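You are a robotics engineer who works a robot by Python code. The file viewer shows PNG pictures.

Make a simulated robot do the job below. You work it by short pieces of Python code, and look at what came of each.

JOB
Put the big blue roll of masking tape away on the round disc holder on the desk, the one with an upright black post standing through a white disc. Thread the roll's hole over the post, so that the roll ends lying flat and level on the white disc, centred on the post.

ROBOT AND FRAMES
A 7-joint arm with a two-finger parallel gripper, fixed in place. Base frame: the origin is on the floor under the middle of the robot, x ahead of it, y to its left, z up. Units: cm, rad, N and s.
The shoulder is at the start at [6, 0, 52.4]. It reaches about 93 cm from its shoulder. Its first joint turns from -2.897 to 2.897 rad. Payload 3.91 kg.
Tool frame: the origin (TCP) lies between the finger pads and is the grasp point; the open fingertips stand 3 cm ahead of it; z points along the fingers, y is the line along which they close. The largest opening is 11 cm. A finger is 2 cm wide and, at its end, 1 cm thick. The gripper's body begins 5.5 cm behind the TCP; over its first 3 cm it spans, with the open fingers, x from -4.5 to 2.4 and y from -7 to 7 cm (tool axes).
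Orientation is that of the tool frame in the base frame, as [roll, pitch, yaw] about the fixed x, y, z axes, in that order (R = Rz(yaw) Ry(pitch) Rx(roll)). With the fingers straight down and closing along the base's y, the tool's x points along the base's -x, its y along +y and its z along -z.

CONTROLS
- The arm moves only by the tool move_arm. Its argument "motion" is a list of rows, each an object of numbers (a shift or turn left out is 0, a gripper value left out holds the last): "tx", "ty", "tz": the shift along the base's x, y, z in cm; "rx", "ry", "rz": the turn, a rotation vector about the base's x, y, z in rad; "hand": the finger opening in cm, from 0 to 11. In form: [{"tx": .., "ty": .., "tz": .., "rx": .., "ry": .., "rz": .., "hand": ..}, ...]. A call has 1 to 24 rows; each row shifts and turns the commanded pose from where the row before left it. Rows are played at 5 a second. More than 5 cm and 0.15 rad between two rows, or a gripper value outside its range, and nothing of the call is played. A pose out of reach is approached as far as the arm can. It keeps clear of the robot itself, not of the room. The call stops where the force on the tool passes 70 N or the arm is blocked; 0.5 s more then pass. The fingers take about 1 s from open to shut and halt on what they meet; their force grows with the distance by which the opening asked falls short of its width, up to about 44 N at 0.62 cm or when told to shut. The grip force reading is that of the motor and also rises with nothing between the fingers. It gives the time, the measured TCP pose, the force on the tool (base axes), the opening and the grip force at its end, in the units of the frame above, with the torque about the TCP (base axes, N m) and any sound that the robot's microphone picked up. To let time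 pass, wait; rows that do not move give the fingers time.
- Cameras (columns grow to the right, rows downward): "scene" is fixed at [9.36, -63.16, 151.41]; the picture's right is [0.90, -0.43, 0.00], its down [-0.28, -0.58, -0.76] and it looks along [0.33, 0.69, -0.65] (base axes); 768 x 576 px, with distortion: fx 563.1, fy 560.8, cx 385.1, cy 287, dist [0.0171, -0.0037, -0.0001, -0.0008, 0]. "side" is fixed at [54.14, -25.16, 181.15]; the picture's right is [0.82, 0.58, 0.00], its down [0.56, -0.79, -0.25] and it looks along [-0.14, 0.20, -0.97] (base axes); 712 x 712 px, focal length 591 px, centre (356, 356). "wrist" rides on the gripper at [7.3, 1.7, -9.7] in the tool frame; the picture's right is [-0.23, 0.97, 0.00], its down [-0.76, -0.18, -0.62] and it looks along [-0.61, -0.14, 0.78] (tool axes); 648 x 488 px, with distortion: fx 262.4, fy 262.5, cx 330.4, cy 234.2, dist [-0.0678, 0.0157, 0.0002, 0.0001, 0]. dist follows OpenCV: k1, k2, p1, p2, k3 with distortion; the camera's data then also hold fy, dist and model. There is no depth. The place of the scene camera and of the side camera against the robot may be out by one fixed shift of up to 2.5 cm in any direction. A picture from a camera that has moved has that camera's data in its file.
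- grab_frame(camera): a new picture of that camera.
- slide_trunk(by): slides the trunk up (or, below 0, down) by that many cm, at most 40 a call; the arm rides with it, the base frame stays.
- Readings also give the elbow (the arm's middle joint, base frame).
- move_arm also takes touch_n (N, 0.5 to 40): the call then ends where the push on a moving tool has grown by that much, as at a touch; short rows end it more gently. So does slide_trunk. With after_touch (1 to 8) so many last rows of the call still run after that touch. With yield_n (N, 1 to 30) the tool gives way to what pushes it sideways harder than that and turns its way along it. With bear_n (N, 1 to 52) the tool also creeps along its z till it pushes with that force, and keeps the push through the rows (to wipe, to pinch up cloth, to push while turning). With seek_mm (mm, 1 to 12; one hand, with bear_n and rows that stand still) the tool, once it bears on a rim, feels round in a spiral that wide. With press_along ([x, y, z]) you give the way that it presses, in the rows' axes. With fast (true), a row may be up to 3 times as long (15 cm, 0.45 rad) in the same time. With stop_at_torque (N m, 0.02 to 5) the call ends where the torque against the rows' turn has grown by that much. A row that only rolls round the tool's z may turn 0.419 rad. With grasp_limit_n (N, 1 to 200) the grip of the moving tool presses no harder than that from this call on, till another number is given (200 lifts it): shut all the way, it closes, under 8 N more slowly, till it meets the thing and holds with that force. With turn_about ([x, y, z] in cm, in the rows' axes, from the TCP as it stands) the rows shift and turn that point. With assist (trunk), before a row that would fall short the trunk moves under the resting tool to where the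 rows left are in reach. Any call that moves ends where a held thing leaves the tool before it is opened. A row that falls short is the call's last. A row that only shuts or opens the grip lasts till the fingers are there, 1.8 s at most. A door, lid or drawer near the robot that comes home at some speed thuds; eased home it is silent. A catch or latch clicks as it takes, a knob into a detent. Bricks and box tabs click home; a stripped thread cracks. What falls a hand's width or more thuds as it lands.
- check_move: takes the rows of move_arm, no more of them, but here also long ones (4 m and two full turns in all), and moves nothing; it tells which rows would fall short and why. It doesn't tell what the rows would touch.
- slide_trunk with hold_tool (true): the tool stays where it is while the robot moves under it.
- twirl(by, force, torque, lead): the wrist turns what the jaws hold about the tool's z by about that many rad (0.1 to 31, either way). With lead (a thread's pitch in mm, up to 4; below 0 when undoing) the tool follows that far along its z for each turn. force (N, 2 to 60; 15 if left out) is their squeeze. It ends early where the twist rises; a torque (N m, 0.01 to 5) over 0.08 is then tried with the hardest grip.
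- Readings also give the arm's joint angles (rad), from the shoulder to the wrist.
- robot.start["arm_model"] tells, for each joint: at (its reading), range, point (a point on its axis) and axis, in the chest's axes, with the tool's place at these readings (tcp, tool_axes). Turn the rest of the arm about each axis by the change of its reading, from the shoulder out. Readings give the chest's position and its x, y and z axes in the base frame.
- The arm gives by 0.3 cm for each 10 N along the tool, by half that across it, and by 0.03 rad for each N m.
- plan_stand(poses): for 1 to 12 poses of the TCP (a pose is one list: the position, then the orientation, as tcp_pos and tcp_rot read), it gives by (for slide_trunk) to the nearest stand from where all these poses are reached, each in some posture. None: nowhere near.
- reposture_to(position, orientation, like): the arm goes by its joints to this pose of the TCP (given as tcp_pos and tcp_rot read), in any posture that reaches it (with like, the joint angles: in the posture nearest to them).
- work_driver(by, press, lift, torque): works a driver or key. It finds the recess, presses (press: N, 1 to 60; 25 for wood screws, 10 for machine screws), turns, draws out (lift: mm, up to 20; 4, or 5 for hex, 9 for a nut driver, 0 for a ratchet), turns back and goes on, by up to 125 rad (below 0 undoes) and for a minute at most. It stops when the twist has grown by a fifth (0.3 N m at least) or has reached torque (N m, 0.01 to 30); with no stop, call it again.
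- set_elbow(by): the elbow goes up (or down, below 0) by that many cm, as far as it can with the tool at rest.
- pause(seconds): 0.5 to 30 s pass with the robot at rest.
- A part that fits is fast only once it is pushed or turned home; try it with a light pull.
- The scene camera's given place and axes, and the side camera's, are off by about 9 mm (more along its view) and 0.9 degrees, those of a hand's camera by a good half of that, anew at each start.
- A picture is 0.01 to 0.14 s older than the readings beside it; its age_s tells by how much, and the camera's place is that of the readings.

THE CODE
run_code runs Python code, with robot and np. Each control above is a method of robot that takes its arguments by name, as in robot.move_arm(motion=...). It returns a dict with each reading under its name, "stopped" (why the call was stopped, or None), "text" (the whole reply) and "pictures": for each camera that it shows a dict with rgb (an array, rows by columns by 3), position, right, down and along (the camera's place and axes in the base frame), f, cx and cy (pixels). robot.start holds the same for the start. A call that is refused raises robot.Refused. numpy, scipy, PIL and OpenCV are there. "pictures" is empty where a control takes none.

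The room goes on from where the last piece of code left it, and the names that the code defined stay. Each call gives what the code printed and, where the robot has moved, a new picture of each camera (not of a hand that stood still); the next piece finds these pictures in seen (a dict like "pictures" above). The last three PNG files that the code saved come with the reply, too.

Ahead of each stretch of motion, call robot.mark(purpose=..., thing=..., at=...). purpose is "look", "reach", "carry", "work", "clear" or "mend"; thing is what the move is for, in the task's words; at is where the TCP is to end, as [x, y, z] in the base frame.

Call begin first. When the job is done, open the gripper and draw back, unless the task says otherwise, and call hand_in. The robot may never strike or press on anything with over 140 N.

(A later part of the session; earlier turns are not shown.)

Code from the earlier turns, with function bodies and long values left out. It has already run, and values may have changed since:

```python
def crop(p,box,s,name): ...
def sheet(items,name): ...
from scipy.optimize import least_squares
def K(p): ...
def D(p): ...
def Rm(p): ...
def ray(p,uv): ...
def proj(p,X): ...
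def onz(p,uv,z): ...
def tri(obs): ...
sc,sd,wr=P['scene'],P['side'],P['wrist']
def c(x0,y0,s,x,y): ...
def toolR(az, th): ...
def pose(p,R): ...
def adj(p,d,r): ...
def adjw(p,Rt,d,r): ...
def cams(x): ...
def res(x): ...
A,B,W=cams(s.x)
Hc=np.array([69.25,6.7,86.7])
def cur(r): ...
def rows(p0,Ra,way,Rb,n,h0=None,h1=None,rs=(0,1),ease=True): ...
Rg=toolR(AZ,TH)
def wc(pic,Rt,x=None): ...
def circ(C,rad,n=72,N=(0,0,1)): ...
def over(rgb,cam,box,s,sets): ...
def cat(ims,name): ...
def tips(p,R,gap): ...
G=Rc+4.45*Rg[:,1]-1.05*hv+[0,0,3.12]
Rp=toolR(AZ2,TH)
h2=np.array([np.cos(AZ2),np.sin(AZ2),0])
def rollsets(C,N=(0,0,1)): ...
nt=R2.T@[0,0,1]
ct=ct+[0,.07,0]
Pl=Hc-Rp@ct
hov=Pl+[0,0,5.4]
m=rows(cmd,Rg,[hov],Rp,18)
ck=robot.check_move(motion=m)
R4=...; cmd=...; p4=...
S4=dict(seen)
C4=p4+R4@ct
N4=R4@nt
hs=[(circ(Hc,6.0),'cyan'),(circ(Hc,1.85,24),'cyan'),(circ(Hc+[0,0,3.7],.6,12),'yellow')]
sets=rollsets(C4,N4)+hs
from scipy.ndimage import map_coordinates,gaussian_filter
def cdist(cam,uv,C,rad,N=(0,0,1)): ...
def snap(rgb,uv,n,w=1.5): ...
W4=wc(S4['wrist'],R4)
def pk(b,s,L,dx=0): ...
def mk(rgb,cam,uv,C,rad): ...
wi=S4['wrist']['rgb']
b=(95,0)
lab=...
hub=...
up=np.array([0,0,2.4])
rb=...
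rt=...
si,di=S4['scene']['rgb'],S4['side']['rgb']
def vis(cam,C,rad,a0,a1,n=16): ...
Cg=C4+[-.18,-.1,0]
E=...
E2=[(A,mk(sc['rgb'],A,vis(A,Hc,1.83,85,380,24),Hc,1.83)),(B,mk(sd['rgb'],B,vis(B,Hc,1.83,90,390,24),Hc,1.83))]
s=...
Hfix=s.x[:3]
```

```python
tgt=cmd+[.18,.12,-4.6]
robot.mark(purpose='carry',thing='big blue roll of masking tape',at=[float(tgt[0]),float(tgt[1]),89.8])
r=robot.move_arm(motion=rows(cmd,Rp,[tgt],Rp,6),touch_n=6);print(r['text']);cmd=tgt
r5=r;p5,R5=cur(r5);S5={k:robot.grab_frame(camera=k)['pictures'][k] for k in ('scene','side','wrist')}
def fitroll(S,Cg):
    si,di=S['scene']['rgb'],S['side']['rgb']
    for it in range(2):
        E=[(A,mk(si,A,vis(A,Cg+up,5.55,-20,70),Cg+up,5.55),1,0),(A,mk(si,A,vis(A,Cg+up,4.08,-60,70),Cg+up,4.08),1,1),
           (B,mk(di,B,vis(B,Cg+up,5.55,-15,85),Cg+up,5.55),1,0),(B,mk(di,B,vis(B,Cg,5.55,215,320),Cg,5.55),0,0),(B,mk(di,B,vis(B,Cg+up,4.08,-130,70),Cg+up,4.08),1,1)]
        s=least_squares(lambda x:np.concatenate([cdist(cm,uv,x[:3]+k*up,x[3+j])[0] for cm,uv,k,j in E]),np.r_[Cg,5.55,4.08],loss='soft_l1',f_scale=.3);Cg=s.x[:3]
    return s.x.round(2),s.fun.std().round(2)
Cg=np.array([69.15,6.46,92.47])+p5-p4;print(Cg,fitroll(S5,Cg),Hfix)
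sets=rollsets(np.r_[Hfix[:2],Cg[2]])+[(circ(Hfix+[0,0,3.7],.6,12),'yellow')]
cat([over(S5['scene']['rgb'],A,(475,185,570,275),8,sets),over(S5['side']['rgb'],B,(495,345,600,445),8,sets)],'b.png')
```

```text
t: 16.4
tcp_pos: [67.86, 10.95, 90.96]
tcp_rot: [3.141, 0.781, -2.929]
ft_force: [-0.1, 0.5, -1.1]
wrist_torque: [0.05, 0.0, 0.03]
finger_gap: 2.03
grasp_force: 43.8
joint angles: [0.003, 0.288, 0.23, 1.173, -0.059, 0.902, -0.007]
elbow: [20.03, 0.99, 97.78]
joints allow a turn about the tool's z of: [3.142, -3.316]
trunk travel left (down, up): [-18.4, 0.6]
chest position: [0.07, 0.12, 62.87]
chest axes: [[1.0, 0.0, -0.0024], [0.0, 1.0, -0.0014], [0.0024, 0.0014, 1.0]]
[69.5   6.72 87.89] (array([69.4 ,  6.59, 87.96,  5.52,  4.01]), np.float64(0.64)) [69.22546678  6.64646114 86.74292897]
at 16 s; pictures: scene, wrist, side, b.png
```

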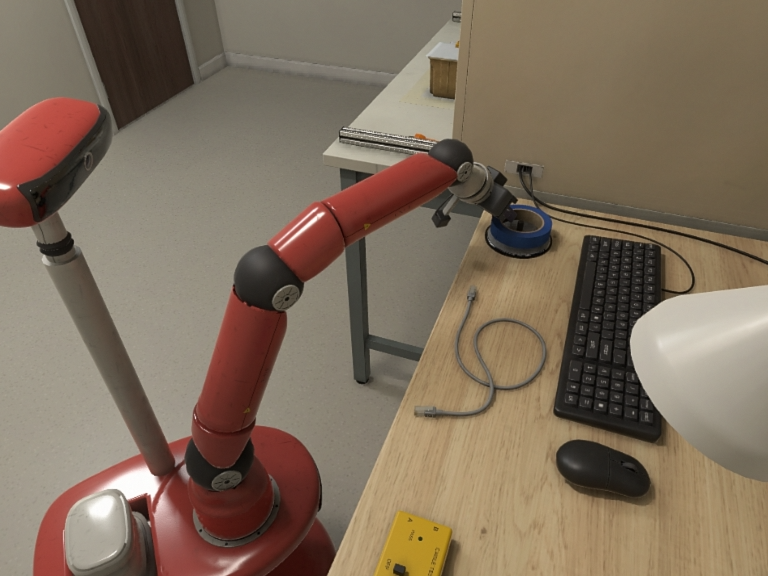

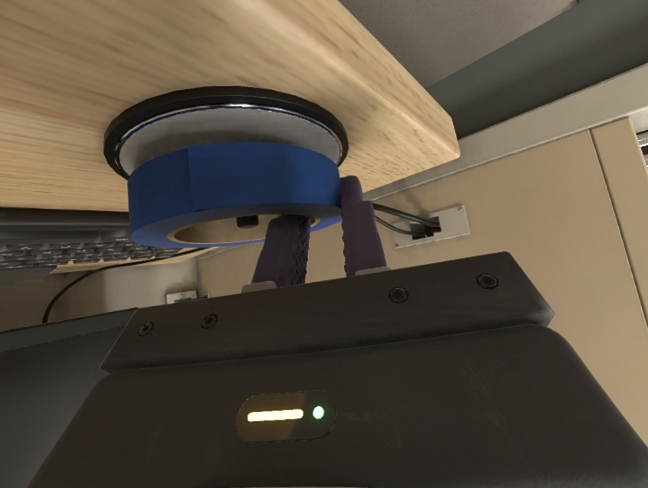

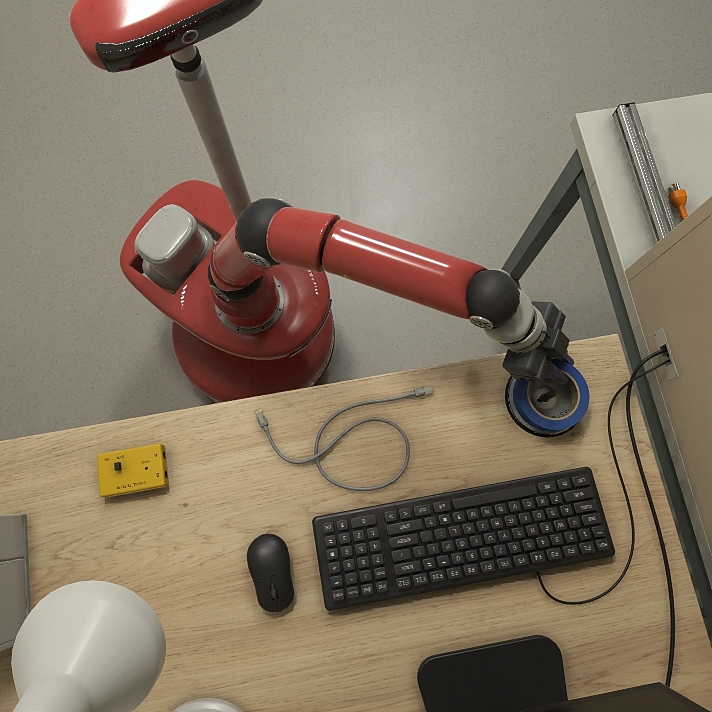

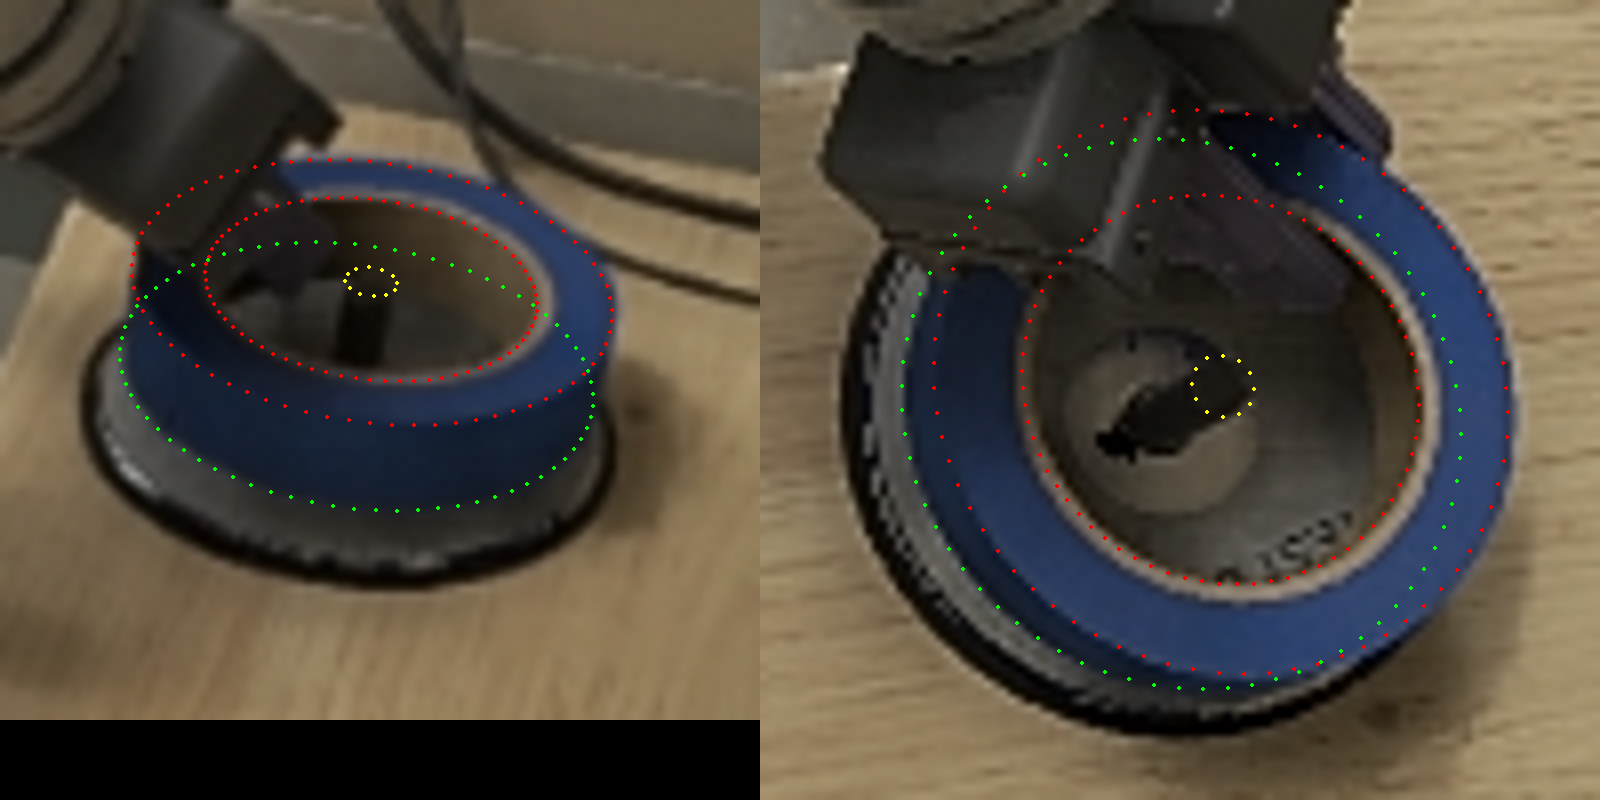

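```python
robot.mark(purpose='carry',thing='big blue roll of masking tape',at=[67.7,10.95,89.75])
m=[{'tx':-.08,'ty':.01,'tz':-.35},{'tx':-.06,'ty':.01,'tz':-.35},{'tz':-.25}]+[{'tz':-.12}]*8
r=robot.move_arm(motion=m,touch_n=3);print(r['text'])
r6=r;p6,R6=cur(r6);S6={k:robot.grab_frame(camera=k)['pictures'][k] for k in ('scene','side','wrist')}
Cg=np.array([69.4,6.59,87.96])+p6-p5;print(Cg,fitroll(S6,Cg),Hfix)
sets=rollsets(Hfix)+[(circ(Hfix+[0,0,3.7],.6,12),'yellow')]
cat([over(S6['scene']['rgb'],A,(475,185,570,275),8,sets),over(S6['side']['rgb'],B,(495,345,600,445),8,sets)],'b.png')
sheet([(S6['wrist'],(90,90,400,290),4)],'a.png')
```

```text
t: 18.5
tcp_pos: [67.56, 10.95, 89.74]
tcp_rot: [3.14, 0.786, -2.926]
ft_force: [0.1, 0.2, 0.2]
wrist_torque: [0.0, -0.07, -0.01]
finger_gap: 2.03
grasp_force: 44.3
joint angles: [0.009, 0.272, 0.23, 1.232, -0.052, 0.855, -0.01]
elbow: [19.89, 0.84, 98.15]
joints allow a turn about the tool's z of: [3.142, -3.491]
trunk travel left (down, up): [-18.5, 0.5]
chest position: [0.05, 0.12, 62.87]
chest axes: [[1.0, 0.0, -0.0021], [0.0, 1.0, -0.0014], [0.0021, 0.0014, 1.0]]
stopped in row 8: the force on the tool changed by as much as was asked; the commanded pose now lies on the row's line, as far along as the tool got
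[69.1   6.59 86.74] (array([69.23,  6.58, 86.7 ,  5.55,  4.01]), np.float64(0.57)) [69.22546678  6.64646114 86.74292897]
at 19 s; pictures: scene, wrist, side, b.png, a.png
```

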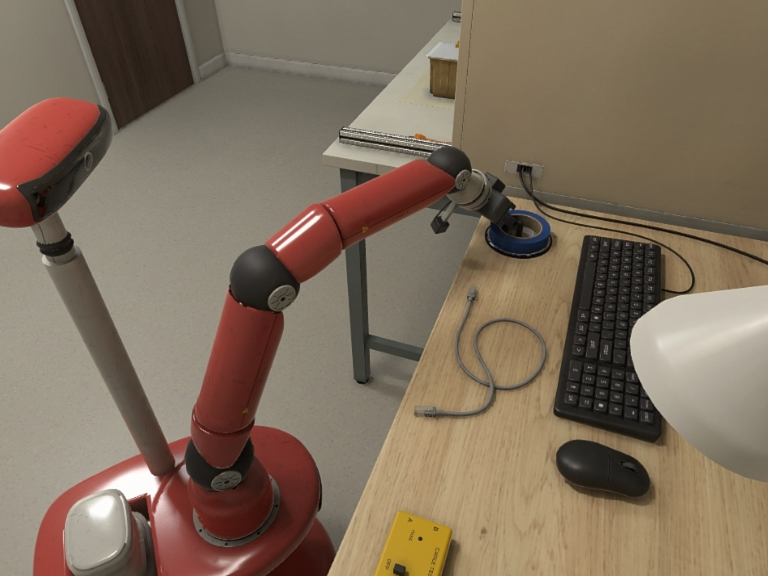

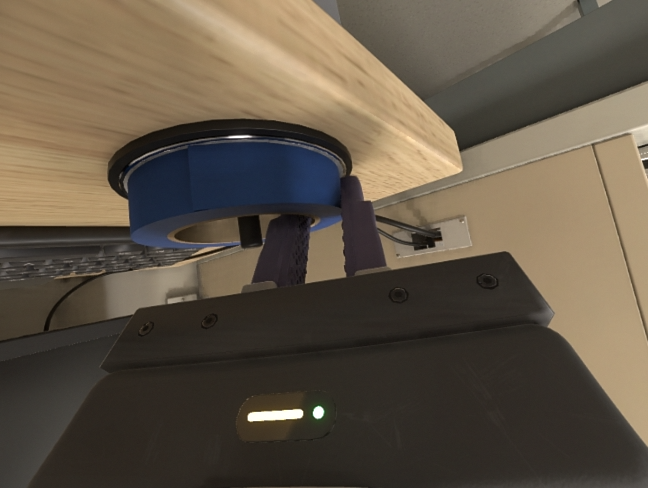

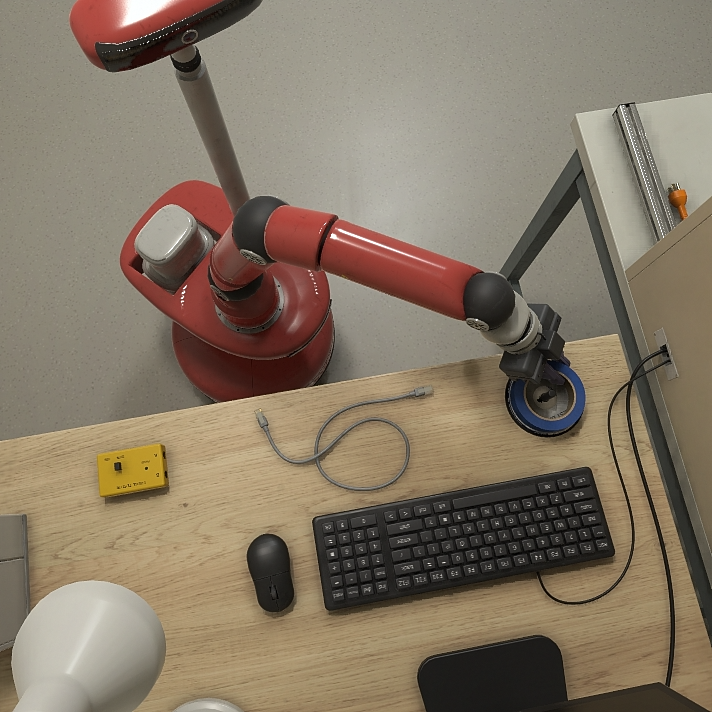

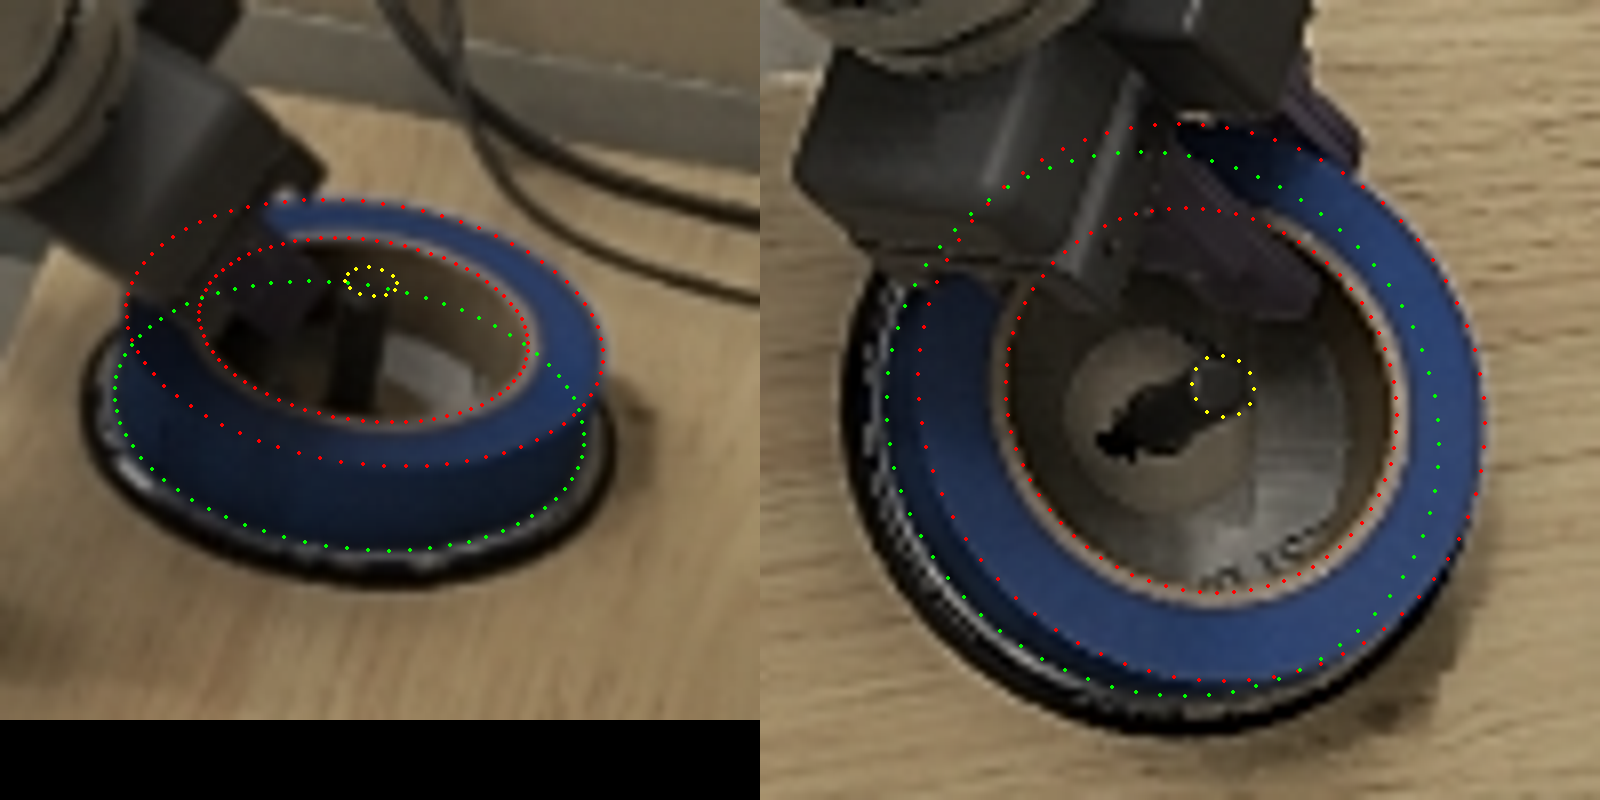

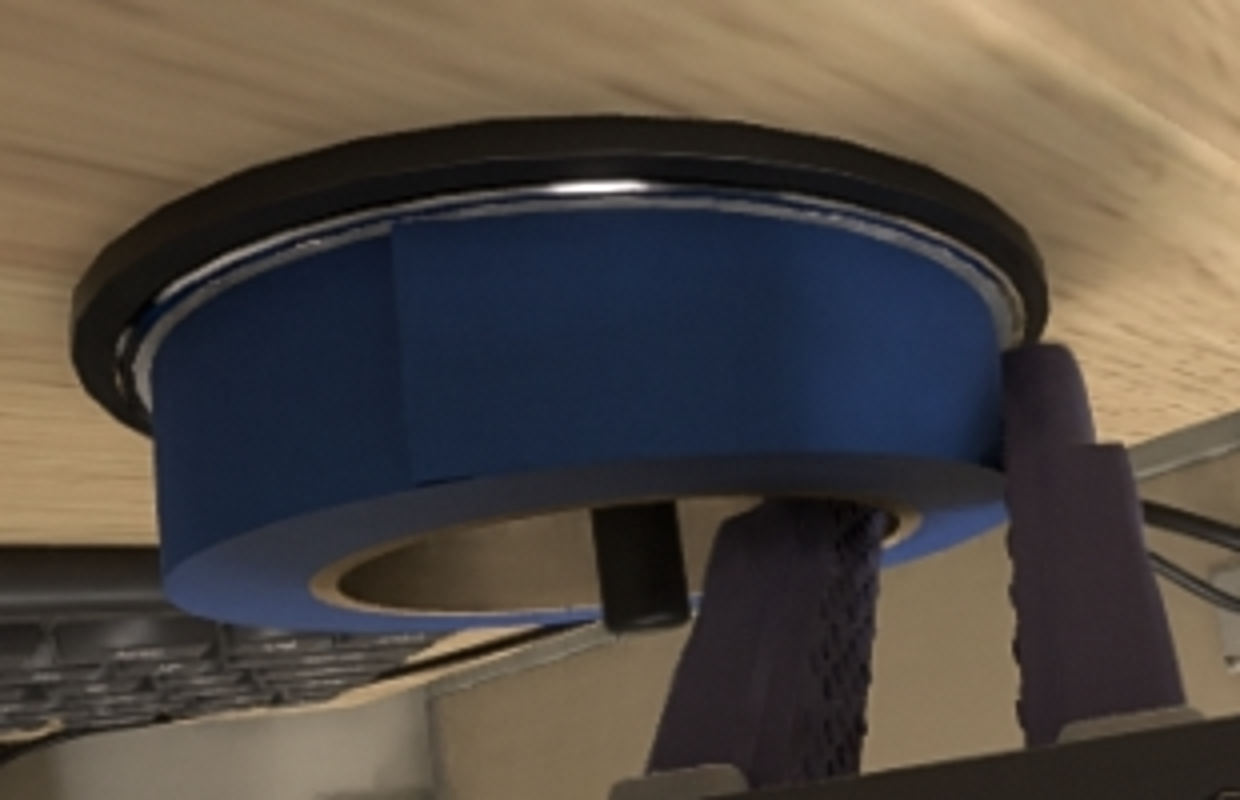

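```python
end=p6-13*h2+[0,0,10]
robot.mark(purpose='clear',thing='big blue roll of masking tape',at=[float(v) for v in end])
m=rows(p6,Rp,[p6+[0,0,3.2],p6-1.5*h2+[0,0,5.8],end],Rp,12)
zz=0;hh=3.1
for o in m:
    if zz>6: hh=min(11.,hh+2.)
    zz+=o['tz'];o['hand']=hh
ck=robot.check_move(motion=m);print(ck['text'],[round(o['hand'],1) for o in m])
r=robot.move_arm(motion=[{'hand':3.1}]);print(r['text'])
if r['finger_gap']>2.8 and not r['stopped'] and 'every row' in ck['text']:
    r=robot.move_arm(motion=m);print(r['text'])
S7={k:robot.grab_frame(camera=k)['pictures'][k] for k in ('scene','side','wrist')}
print(fitroll(S7,Hfix),Hfix)
sheet([(S7['scene'],(475,185,570,275),8),(S7['side'],(495,345,600,445),8)],'b.png')
```

```text
every row is in reach [3.1, 3.1, 3.1, 3.1, 3.1, 5.1, 7.1, 9.1, 11.0, 11.0, 11.0, 11.0]
t: 19.1
tcp_pos: [67.46, 10.79, 89.79]
tcp_rot: [-3.142, 0.786, -2.926]
ft_force: [-0.2, -0.3, 0.1]
mean force: [0.22, 0.12, 0.21]
wrist_torque: [-0.01, -0.03, -0.01]
finger_gap: 3.1
grasp_force: 0.0
joint angles: [0.01, 0.269, 0.23, 1.234, -0.052, 0.855, -0.01]
elbow: [19.4, 0.66, 97.96]
joints allow a turn about the tool's z of: [3.142, -3.491]
trunk travel left (down, up): [-18.5, 0.5]
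chest position: [0.06, 0.12, 62.87]
chest axes: [[1.0, 0.0, -0.0021], [0.0, 1.0, -0.0014], [0.0021, 0.0014, 1.0]]
t: 22.0
tcp_pos: [54.89, 8.2, 99.84]
tcp_rot: [-3.14, 0.788, -2.925]
ft_force: [0.4, 0.8, -0.5]
wrist_torque: [-0.01, -0.03, -0.03]
finger_gap: 10.95
grasp_force: 0.1
joint angles: [0.073, -0.021, 0.206, 1.293, 0.068, 1.082, -0.087]
elbow: [9.05, 0.53, 100.31]
joints allow a turn about the tool's z of: [2.967, -2.793]
trunk travel left (down, up): [-18.5, 0.5]
chest position: [0.12, 0.16, 62.85]
chest axes: [[1.0, 0.0, -0.0011], [0.0, 1.0, -0.0013], [0.0011, 0.0013, 1.0]]
(array([69.19,  6.59, 86.77,  5.54,  4.03]), np.float64(0.59)) [69.22546678  6.64646114 86.74292897]
at 22 s; pictures: scene, wrist, side, b.png
```

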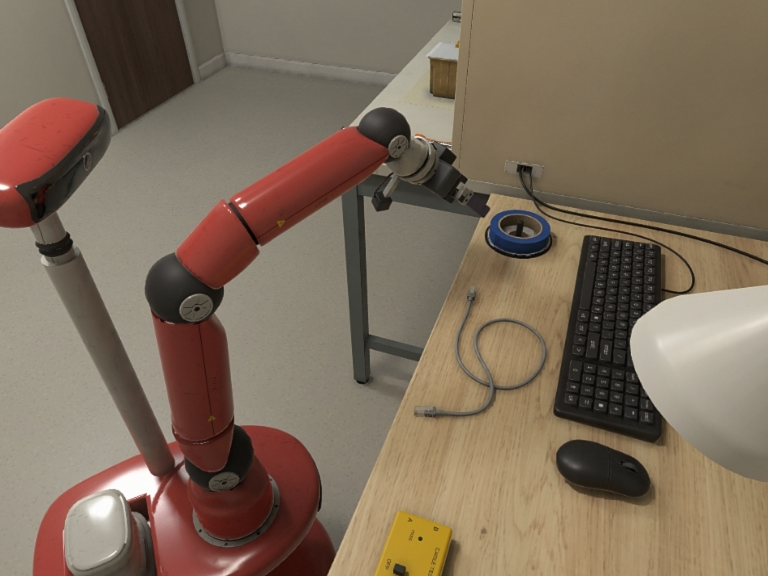

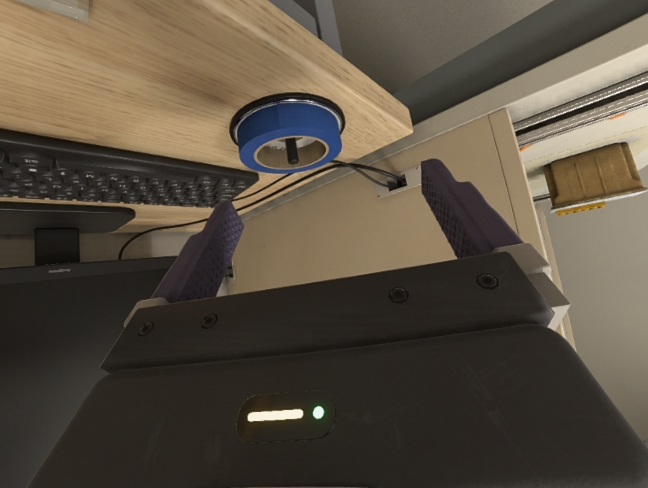

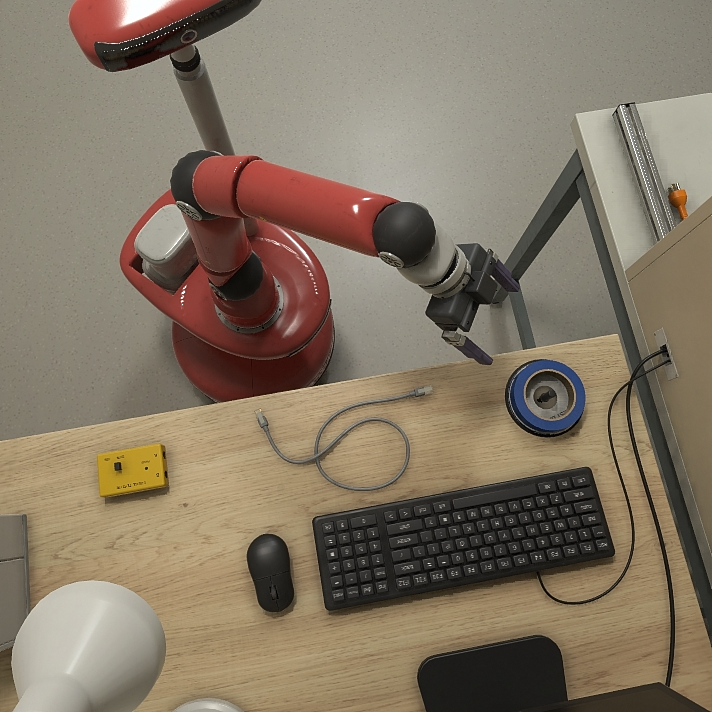

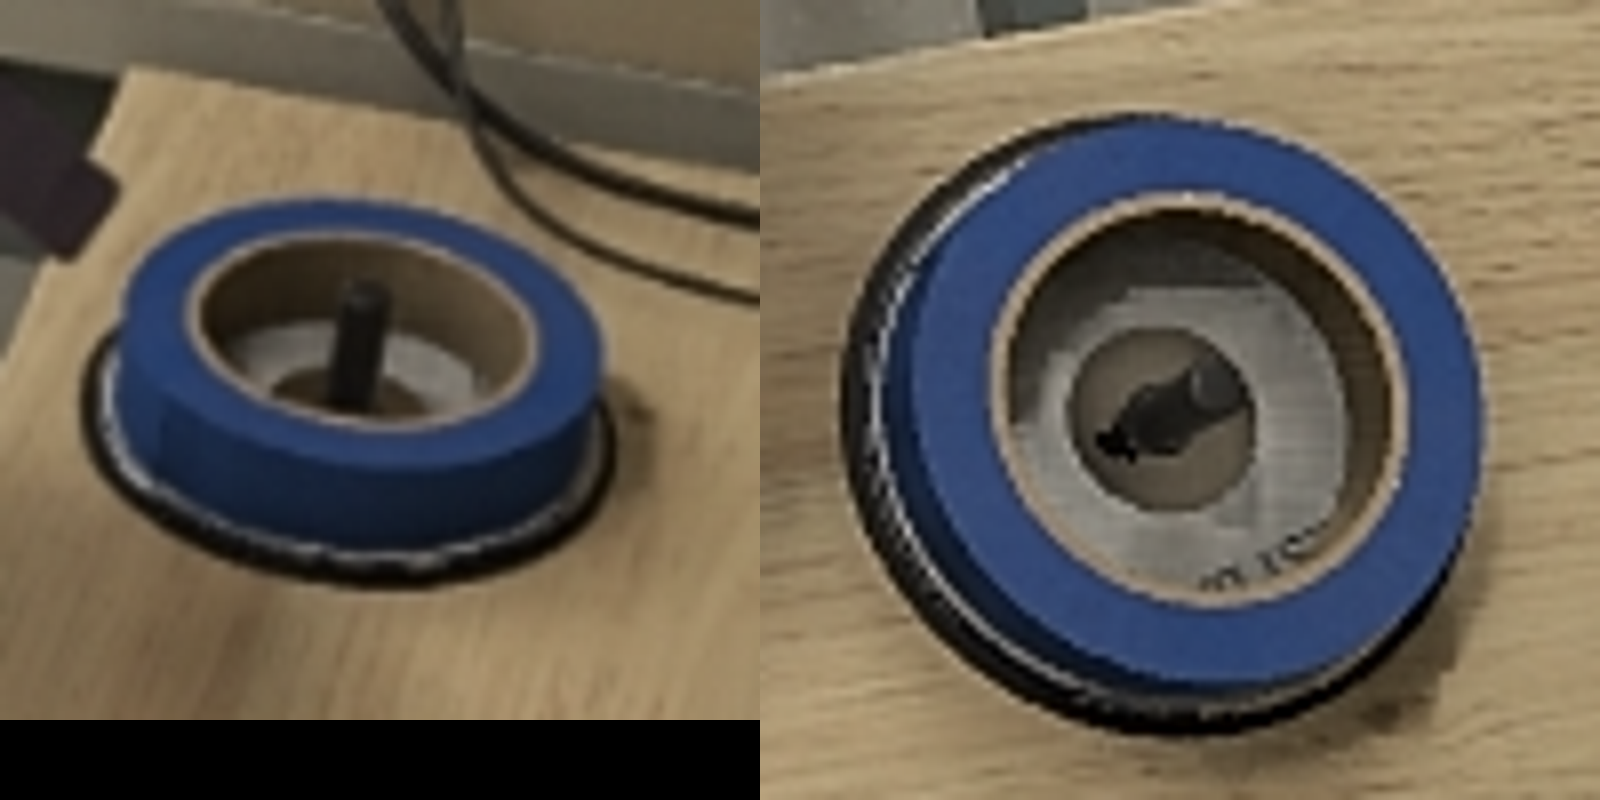

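Request:
hand_in()

```text
Handed in.
```

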